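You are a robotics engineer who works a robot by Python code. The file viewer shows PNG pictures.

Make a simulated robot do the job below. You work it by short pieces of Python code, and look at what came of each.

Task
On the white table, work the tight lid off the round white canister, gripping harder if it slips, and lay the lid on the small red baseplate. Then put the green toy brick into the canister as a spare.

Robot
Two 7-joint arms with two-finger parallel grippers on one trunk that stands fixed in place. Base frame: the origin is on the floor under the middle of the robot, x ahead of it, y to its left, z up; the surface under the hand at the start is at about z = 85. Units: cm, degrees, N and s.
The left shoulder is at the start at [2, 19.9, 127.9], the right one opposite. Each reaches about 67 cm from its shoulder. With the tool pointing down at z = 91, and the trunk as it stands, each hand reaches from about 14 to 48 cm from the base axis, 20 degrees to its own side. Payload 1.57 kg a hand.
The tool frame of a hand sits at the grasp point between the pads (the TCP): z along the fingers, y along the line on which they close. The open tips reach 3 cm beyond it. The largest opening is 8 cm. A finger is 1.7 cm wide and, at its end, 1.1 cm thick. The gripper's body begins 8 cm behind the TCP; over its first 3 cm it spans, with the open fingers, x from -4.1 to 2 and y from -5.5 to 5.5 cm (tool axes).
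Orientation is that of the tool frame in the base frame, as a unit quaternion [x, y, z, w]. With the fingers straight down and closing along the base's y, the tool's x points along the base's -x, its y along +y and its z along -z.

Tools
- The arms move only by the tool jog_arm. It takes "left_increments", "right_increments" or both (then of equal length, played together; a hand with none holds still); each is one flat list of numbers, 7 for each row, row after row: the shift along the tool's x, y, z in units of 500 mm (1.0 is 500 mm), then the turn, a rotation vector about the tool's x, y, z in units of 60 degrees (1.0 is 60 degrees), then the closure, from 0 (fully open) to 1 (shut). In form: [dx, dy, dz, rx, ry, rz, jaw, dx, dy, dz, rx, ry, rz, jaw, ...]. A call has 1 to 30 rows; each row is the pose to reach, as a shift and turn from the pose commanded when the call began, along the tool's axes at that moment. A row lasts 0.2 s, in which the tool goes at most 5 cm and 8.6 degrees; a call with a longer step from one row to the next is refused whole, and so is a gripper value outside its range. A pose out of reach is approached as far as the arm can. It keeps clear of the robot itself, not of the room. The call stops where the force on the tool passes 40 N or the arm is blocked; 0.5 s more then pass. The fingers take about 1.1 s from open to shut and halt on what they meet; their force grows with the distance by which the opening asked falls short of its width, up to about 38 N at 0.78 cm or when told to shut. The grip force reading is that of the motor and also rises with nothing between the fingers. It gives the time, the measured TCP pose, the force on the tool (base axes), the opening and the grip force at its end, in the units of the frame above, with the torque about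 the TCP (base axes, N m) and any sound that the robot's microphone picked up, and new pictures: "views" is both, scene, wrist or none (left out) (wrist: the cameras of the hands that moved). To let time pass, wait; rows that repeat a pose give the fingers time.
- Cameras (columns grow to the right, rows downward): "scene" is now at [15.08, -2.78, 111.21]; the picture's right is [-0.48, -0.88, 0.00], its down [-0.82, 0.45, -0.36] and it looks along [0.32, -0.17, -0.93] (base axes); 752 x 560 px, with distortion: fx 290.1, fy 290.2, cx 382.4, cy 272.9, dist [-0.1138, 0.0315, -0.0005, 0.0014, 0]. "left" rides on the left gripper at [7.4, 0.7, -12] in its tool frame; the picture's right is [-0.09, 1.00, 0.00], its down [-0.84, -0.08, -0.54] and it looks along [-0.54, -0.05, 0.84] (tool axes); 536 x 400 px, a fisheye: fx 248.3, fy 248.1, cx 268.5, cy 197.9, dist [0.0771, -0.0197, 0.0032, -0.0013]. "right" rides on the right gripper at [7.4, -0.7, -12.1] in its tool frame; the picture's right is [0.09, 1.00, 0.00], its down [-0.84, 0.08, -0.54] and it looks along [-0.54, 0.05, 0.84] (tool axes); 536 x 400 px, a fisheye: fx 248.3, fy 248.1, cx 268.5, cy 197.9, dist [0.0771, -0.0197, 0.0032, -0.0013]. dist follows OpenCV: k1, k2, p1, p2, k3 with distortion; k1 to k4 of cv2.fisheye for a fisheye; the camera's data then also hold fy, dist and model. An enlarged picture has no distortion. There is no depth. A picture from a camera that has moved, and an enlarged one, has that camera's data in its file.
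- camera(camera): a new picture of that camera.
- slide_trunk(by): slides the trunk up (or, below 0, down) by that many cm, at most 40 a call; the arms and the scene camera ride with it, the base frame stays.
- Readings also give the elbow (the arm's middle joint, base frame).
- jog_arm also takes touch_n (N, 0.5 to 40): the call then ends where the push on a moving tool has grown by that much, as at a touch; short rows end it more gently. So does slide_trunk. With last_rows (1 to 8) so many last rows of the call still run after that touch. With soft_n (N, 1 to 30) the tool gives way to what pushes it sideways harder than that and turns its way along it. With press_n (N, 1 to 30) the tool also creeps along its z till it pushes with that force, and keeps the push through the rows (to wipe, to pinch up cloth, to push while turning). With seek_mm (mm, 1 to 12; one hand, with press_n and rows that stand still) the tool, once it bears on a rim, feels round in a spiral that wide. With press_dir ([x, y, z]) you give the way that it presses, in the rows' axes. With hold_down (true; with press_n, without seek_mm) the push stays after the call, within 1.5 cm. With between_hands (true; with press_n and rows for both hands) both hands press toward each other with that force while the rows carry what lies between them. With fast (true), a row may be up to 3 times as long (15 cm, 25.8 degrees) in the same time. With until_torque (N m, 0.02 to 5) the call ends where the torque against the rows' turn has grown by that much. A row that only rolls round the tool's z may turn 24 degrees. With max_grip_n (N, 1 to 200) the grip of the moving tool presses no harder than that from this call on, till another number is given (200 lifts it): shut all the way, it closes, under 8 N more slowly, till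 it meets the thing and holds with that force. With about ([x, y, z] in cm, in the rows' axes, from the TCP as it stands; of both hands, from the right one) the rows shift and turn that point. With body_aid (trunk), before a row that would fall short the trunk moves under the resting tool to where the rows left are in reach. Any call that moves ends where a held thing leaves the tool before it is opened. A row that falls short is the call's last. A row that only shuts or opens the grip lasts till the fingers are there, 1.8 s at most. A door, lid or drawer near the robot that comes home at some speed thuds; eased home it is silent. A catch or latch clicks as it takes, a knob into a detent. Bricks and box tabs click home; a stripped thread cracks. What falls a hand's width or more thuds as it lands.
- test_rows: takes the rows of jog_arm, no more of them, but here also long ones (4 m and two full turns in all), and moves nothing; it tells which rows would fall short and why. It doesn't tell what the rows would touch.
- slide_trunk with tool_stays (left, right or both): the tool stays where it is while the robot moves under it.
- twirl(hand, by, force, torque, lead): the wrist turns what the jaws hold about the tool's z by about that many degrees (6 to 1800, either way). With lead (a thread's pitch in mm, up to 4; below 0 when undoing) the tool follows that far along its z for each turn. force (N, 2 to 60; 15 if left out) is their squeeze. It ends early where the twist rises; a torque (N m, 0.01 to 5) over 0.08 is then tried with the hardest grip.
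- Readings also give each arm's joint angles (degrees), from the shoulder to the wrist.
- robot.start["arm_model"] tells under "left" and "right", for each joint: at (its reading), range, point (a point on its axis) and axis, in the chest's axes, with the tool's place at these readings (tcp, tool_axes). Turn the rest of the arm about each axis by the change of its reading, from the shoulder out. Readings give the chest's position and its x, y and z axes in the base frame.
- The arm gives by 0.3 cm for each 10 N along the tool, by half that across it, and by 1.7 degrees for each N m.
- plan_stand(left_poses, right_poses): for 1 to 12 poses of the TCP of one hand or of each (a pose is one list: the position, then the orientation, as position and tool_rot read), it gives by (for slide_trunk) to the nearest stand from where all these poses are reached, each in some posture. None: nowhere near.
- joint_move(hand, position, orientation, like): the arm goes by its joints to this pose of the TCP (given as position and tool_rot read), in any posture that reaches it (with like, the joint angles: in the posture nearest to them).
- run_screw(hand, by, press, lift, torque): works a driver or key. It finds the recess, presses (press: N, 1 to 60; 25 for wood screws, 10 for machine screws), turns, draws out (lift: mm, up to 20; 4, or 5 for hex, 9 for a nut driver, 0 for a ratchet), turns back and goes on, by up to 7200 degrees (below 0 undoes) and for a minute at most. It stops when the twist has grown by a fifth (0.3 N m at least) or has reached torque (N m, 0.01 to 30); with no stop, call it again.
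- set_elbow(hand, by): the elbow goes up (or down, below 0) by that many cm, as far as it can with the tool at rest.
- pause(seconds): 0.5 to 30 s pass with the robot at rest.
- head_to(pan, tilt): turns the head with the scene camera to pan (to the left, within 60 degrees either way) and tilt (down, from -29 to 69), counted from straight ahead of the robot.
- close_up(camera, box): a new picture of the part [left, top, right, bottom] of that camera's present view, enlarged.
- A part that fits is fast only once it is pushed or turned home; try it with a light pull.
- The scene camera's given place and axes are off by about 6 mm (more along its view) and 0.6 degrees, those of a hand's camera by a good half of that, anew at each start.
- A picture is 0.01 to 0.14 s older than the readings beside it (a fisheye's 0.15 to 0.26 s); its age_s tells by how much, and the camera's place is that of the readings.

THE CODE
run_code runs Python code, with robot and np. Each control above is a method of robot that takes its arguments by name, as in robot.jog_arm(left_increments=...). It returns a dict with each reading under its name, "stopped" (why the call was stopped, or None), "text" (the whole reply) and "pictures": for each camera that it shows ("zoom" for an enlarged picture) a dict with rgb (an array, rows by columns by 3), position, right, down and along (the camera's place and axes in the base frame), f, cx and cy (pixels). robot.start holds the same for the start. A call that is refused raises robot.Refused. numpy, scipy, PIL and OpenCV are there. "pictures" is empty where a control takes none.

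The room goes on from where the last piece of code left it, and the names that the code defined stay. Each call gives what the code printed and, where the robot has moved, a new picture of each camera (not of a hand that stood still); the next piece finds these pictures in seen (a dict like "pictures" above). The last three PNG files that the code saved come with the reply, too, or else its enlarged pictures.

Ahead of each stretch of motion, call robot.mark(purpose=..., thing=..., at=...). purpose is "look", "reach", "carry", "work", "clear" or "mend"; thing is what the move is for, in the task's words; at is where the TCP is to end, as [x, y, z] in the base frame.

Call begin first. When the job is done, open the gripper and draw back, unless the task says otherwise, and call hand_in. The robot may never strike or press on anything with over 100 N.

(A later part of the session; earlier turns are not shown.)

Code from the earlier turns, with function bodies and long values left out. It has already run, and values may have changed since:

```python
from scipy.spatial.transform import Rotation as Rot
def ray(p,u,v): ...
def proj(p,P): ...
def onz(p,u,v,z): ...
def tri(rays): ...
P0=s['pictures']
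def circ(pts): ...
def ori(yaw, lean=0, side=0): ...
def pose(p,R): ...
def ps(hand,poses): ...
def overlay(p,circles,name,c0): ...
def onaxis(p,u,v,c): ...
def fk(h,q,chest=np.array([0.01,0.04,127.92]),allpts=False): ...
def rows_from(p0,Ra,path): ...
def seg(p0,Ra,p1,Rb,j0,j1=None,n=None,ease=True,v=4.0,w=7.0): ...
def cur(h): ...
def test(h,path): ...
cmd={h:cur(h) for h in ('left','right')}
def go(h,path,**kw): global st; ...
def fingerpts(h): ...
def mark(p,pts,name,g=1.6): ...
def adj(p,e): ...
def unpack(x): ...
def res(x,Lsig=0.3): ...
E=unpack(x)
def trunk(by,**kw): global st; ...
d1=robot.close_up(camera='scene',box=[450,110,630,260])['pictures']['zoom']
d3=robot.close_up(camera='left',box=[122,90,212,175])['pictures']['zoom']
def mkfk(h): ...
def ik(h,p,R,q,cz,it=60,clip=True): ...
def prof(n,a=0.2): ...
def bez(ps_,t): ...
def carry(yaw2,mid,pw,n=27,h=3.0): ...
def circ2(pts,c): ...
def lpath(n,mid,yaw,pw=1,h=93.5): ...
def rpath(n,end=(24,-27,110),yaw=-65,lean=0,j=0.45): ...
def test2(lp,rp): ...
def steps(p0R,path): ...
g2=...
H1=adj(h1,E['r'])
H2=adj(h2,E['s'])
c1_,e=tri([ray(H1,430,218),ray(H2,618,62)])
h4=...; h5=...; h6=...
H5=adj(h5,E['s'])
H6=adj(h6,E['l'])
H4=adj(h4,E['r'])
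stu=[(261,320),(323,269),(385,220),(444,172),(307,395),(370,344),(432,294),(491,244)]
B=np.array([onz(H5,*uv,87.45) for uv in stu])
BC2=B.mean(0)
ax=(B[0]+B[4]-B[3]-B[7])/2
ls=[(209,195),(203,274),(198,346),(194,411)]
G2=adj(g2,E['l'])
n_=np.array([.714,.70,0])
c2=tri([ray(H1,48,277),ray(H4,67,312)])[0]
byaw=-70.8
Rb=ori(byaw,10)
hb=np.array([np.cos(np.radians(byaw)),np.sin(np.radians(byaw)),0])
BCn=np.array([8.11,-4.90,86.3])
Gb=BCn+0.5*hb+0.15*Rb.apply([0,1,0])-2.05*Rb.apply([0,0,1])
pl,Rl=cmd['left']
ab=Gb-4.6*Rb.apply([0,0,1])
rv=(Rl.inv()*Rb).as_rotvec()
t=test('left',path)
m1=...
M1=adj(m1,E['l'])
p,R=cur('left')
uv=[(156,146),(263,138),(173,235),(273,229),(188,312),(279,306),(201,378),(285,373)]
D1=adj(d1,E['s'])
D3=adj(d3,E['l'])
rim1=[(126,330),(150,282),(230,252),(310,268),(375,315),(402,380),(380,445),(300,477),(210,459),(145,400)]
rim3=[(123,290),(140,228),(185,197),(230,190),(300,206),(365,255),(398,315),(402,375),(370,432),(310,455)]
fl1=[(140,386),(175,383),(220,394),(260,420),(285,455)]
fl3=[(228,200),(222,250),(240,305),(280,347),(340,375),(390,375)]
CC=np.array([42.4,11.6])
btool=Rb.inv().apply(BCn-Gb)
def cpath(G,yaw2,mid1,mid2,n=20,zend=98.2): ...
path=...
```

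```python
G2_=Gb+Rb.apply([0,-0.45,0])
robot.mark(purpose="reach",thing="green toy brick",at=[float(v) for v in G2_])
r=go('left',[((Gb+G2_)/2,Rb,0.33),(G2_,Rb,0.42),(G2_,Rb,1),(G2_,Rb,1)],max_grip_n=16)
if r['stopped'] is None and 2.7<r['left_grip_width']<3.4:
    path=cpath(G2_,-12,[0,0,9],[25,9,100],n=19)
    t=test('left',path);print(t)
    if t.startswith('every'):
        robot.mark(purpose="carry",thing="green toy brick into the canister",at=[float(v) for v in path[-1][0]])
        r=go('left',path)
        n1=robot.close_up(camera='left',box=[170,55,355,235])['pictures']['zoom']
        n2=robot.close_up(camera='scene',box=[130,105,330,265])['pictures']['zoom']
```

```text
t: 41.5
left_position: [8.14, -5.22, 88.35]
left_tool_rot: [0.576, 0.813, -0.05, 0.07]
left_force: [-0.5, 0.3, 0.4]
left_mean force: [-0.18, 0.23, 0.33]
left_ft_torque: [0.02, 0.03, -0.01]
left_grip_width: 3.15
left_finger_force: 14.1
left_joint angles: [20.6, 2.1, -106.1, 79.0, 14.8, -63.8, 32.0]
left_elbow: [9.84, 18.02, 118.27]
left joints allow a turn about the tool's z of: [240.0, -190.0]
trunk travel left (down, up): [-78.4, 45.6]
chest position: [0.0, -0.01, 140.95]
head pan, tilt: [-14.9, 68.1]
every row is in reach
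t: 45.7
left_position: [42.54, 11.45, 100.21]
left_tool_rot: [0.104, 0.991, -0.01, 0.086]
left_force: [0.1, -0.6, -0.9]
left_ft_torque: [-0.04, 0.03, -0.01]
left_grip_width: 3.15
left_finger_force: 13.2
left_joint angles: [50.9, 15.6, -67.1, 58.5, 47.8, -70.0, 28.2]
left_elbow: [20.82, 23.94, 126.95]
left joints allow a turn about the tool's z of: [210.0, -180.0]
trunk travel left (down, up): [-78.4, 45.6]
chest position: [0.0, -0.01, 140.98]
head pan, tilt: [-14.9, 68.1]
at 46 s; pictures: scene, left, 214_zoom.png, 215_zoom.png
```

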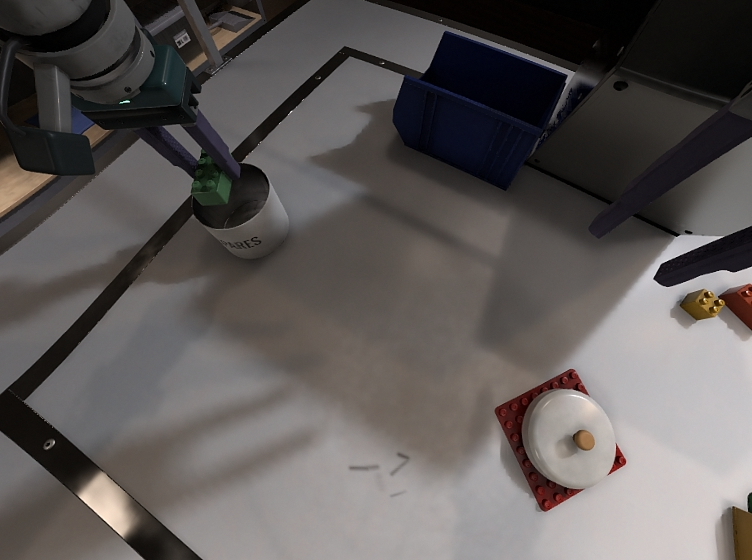

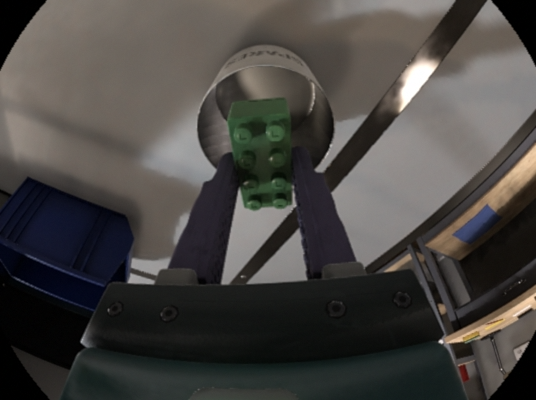

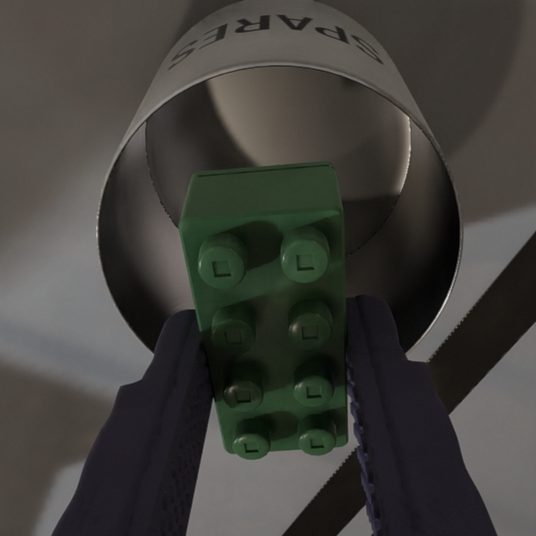

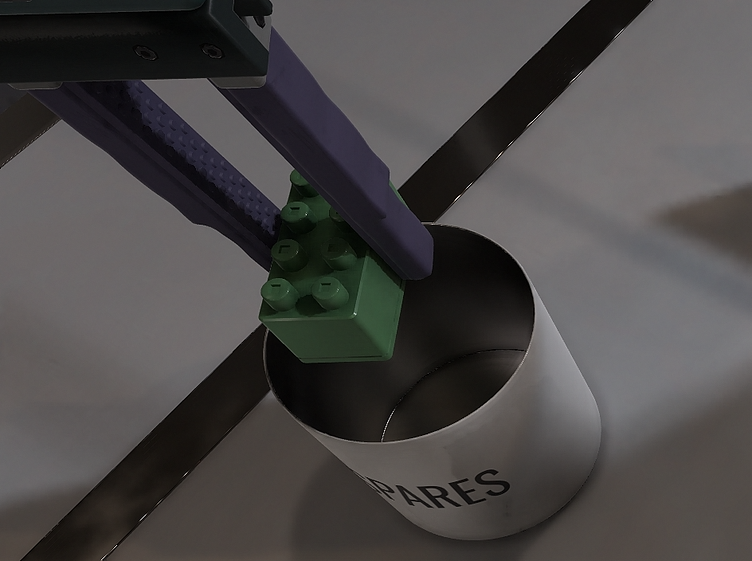

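```python
N1=adj(n1,E['l']);N2=adj(n2,E['s'])
rimA=[(98,230),(118,155),(170,93),(260,63),(340,72),(410,115),(452,180),(462,250),(435,325),(125,320)]
rimB=[(264,350),(280,405),(330,436),(400,441),(470,412),(520,360),(534,305),(505,250),(450,225)]
for z in (94.2,94.5,94.8):print(z,circ([onz(N1,*a,z) for a in rimA]),circ([onz(N2,*a,z) for a in rimB]))
a=tri([ray(N1,221,268),ray(N2,328,288)]);b=tri([ray(N1,305,261),ray(N2,276,288)]);print(a,b)
print('brick centre',(a[0]+b[0])/2+2.4*np.array([np.cos(np.radians(-12)),np.sin(np.radians(-12)),0]))
for z in (85.2,85.6,86):print(z,circ([onz(N1,*a,z) for a in [(147,125),(150,175),(172,222),(365,245),(400,195),(410,135)]]),circ([onz(N2,*a,z) for a in [(383,435),(400,398),(440,368),(485,352),(520,350)]]))
print('bottom',tri([ray(N1,193,173),ray(N2,390,360)]))
```

```text
94.2 (array([42.63, 11.47,  5.22]), np.float64(0.07)) (array([42.75, 11.7 ,  5.22]), np.float64(0.06))
94.5 (array([42.47, 11.51,  5.12]), np.float64(0.07)) (array([42.48, 11.57,  5.17]), np.float64(0.06))
94.8 (array([42.32, 11.56,  5.03]), np.float64(0.07)) (array([42.21, 11.44,  5.12]), np.float64(0.06))
(array([ 39.29451195,  11.24091235, 100.22805832]), [np.float64(0.09752771908351734), np.float64(0.09752771908351714)]) (array([ 39.56803511,  12.77787246, 100.35009656]), [np.float64(0.10636924267151023), np.float64(0.10636924267148937)])
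brick centre [ 41.77882777  11.51040435 100.28907744]
85.2 (array([42.96, 11.37,  5.22]), np.float64(0.01)) (array([43.01, 11.78,  5.27]), np.float64(0.1))
85.6 (array([42.82, 11.41,  5.14]), np.float64(0.01)) (array([42.73, 11.64,  5.21]), np.float64(0.1))
86 (array([42.68, 11.45,  5.06]), np.float64(0.01)) (array([42.45, 11.51,  5.16]), np.float64(0.09))
bottom (array([38.43113579, 10.75694041, 97.40363203]), [np.float64(0.08818549853118127), np.float64(0.08818549853119717)])
at 46 s; pictures: none, as the robot has not moved
```

```python
hc=np.array([np.cos(np.radians(-12)),np.sin(np.radians(-12)),0])
robot.mark(purpose="carry",thing="green toy brick into the canister",at=[43.2,11.5,89.0])
r=trunk(-9.5,touch_n=6)
if r['stopped'] is None:
    pc,Rc=cmd['left'];sh=np.array([0.65,0.0,0])
    path=[(pc+sh*min(1,d/1.0)-[0,0,d],Rc,1) for d in (0.25,0.6,0.95,1.2,1.4,1.6,1.8,2.0,2.2,2.4,2.6)]
    t=test('left',path);print(t)
    if t.startswith('every'):
        r=go('left',path,touch_n=2.5)
o1=robot.close_up(camera='left',box=[130,60,400,300])['pictures']['zoom']
```

```text
t: 52.1
left_position: [42.54, 11.54, 90.83]
left_tool_rot: [0.104, 0.991, -0.009, 0.086]
left_force: [0.4, 0.2, -0.4]
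left_ft_torque: [-0.01, 0.02, 0.0]
left_grip_width: 3.15
left_finger_force: 13.3
left_joint angles: [51.6, 15.9, -68.6, 58.7, 48.9, -69.6, 29.0]
left_elbow: [21.01, 24.23, 117.58]
right_position: [19.32, -21.32, 100.15]
right_tool_rot: [0.487, 0.873, -0.002, 0.001]
right_force: [0.2, -0.2, 0.8]
right_ft_torque: [-0.01, 0.0, 0.02]
right_grip_width: 4.41
right_finger_force: 0.1
right_joint angles: [83.1, 67.3, -116.2, 141.5, -118.3, 72.9, -42.6]
right_elbow: [13.06, -41.08, 128.91]
trunk travel left (down, up): [-68.9, 55.1]
chest position: [0.07, -0.01, 131.46]
chest axes: [[1.0, 0.0, 0.0], [0.0, 1.0, 0.0], [0.0, 0.0, 1.0]]
head pan, tilt: [-14.9, 68.1]
every row is in reach
t: 54.6
left_position: [43.12, 11.42, 88.72]
left_tool_rot: [0.104, 0.991, -0.009, 0.086]
left_force: [-0.7, -0.3, 0.0]
left_ft_torque: [0.03, 0.04, -0.06]
left_grip_width: 3.15
left_finger_force: 13.6
left_joint angles: [51.4, 11.2, -68.4, 47.5, 49.2, -64.2, 24.0]
left_elbow: [21.31, 22.07, 117.24]
left joints allow a turn about the tool's z of: [200.0, -180.0]
trunk travel left (down, up): [-68.9, 55.1]
chest position: [0.07, -0.01, 131.46]
head pan, tilt: [-14.9, 68.1]
stopped in row 10 (left hand): the force on the tool changed by as much as was asked; the commanded pose now lies on the row's line, as far along as the tool got
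at 55 s; pictures: scene, right, left, 220_zoom.png
```

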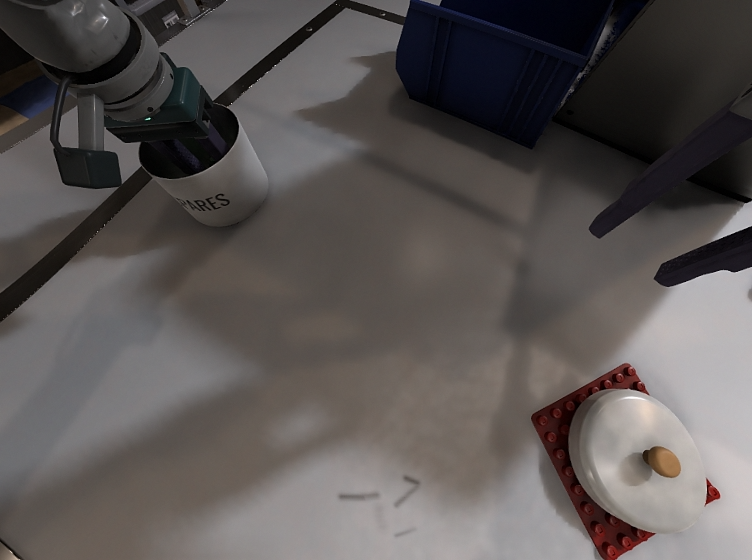

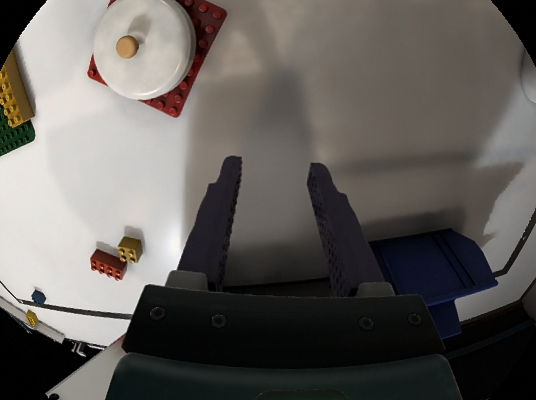

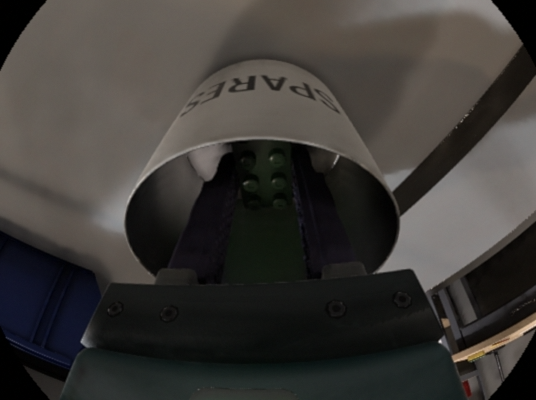

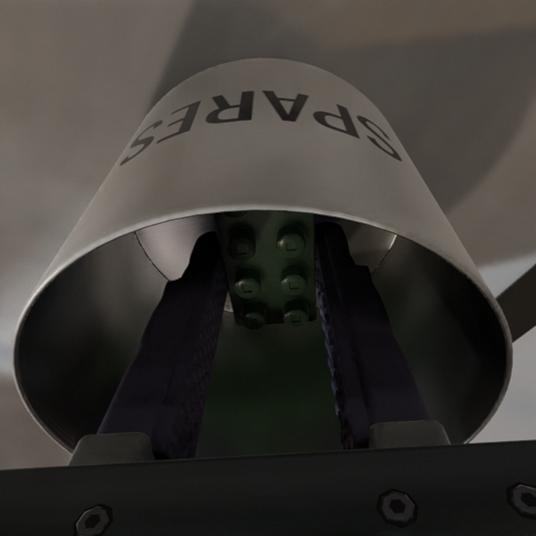

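```python
pc,_=cur('left');Rc=ori(-12,10);cmd['left']=(pc,Rc)
end=np.array([42.0,15.0,108.0])
path=[(pc,Rc,0.47)]
for t in prof(14,0.3):
    q=bez([pc,pc+[0,0,8],pc+[0,0,15],end],t)
    path.append((q,Rc,0.47 if q[2]<100 else 0.0))
t=test('left',path);print(t,steps(cmd['left'],path));print(np.array([a for a,_,_ in path]).round(1))
if t.startswith('every'):
    robot.mark(purpose="clear",thing="green toy brick in the canister",at=[float(v) for v in end])
    r=go('left',path)
    q1=robot.close_up(camera='left',box=[165,45,305,175])['pictures']['zoom']
    q2=robot.close_up(camera='scene',box=[490,350,752,560])['pictures']['zoom']
    print(r['right_force'])
```

```text
every row is in reach (np.float64(2.27), np.float64(0.0))
[[ 43.1  11.4  88.7]
 [ 43.1  11.4  89. ]
 [ 43.1  11.4  89.9]
 [ 43.1  11.4  91.3]
 [ 43.1  11.4  93.3]
 [ 43.1  11.5  95.5]
 [ 43.   11.6  97.7]
 [ 43.   11.9  99.8]
 [ 42.9  12.2 101.7]
 [ 42.7  12.7 103.5]
 [ 42.5  13.3 105.2]
 [ 42.3  14.  106.5]
 [ 42.2  14.5 107.4]
 [ 42.   14.9 107.8]
 [ 42.   15.  108. ]]
t: 58.5
left_position: [41.97, 15.02, 108.02]
left_tool_rot: [0.104, 0.991, -0.009, 0.085]
left_force: [0.4, 0.6, -0.4]
left_ft_torque: [0.02, -0.01, 0.02]
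left_grip_width: 8.0
left_finger_force: 0.1
left_joint angles: [65.6, 30.6, -58.9, 87.7, 61.5, -98.0, 35.0]
left_elbow: [22.35, 30.0, 123.66]
left joints allow a turn about the tool's z of: [210.0, -150.0]
trunk travel left (down, up): [-68.9, 55.1]
chest position: [0.07, -0.01, 131.44]
head pan, tilt: [-14.9, 68.1]
[-1.9, 0.0, -0.2]
at 59 s; pictures: scene, left, 224_zoom.png, 225_zoom.png
```

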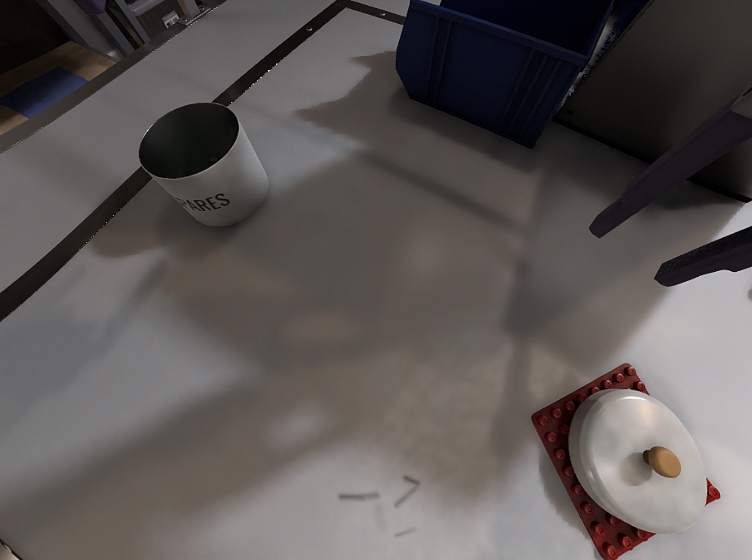

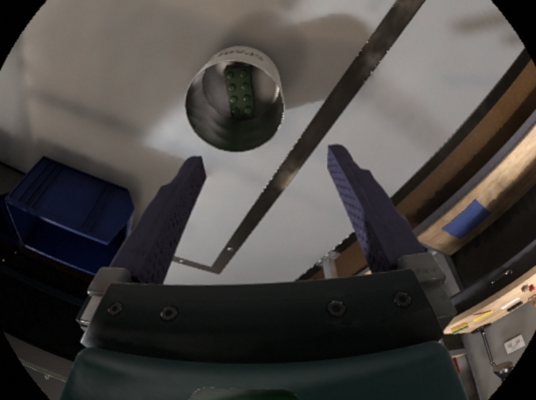

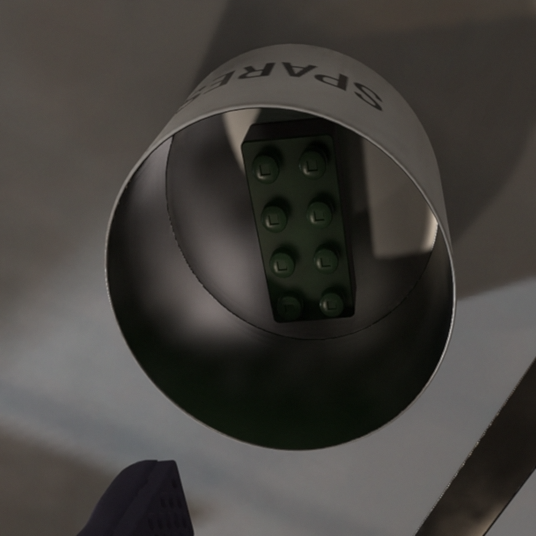

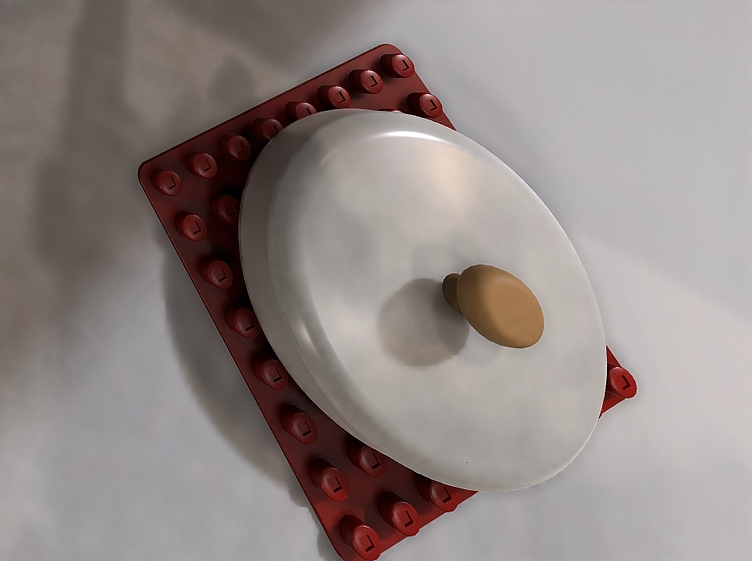

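```python
r=robot.pause(seconds=0.8);print([l for l in r['text'].split('\n') if 'mean' in l or 'grip_width' in l])
SF=adj(seen['scene'],E['s']);S0=adj(P0['scene'],E['s'])
print('housing',onz(S0,686,115,85).round(1),onz(SF,746,203,85).round(1))
print('bin',onz(S0,473,98,85).round(1),onz(SF,532,146,85).round(1))
Q2=adj(q2,E['s'])
print('plate',np.mean([onz(Q2,*a,85.65) for a in [(401,66),(168,183),(364,541),(623,382)]],0).round(1),'knob',onz(Q2,500,306,89.8).round(1))
Q1=adj(q1,E['l'])
print('canister',circ([onz(Q1,*a,94.5) for a in [(106,250),(150,148),(260,106),(380,148),(454,280),(410,400),(300,450),(170,395)]]))
```

```text
['left_mean force: [0.22, -0.18, -0.04]', 'left_grip_width: 8.0', 'right_mean force: [0.26, -0.33, -0.25]', 'right_grip_width: 4.41']
housing [ 24.7 -56.8  85. ] [ 24.6 -56.2  85. ]
bin [ 40.3 -30.3  85. ] [ 40.6 -30.2  85. ]
plate [  3.6 -21.7  85.6] knob [  3.8 -21.8  89.8]
canister (array([42.27, 11.69,  5.1 ]), np.float64(0.1))
at 59 s; pictures: scene
```

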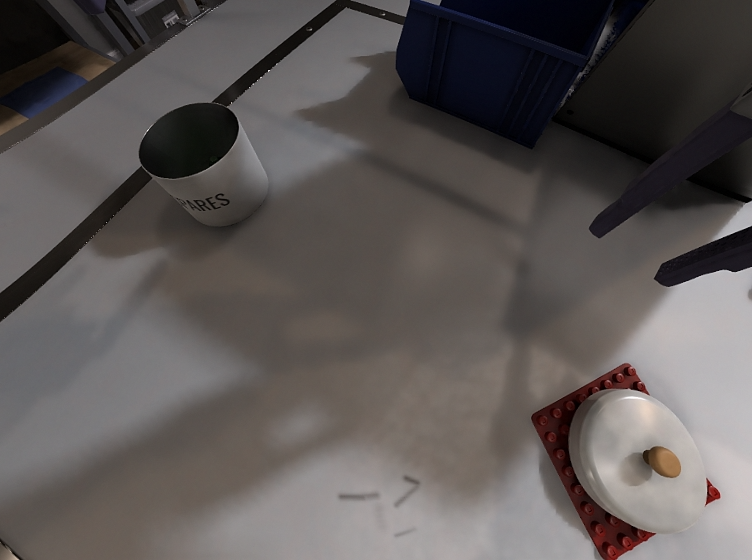

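Request:
hand_in()

```text
Handed in.
```

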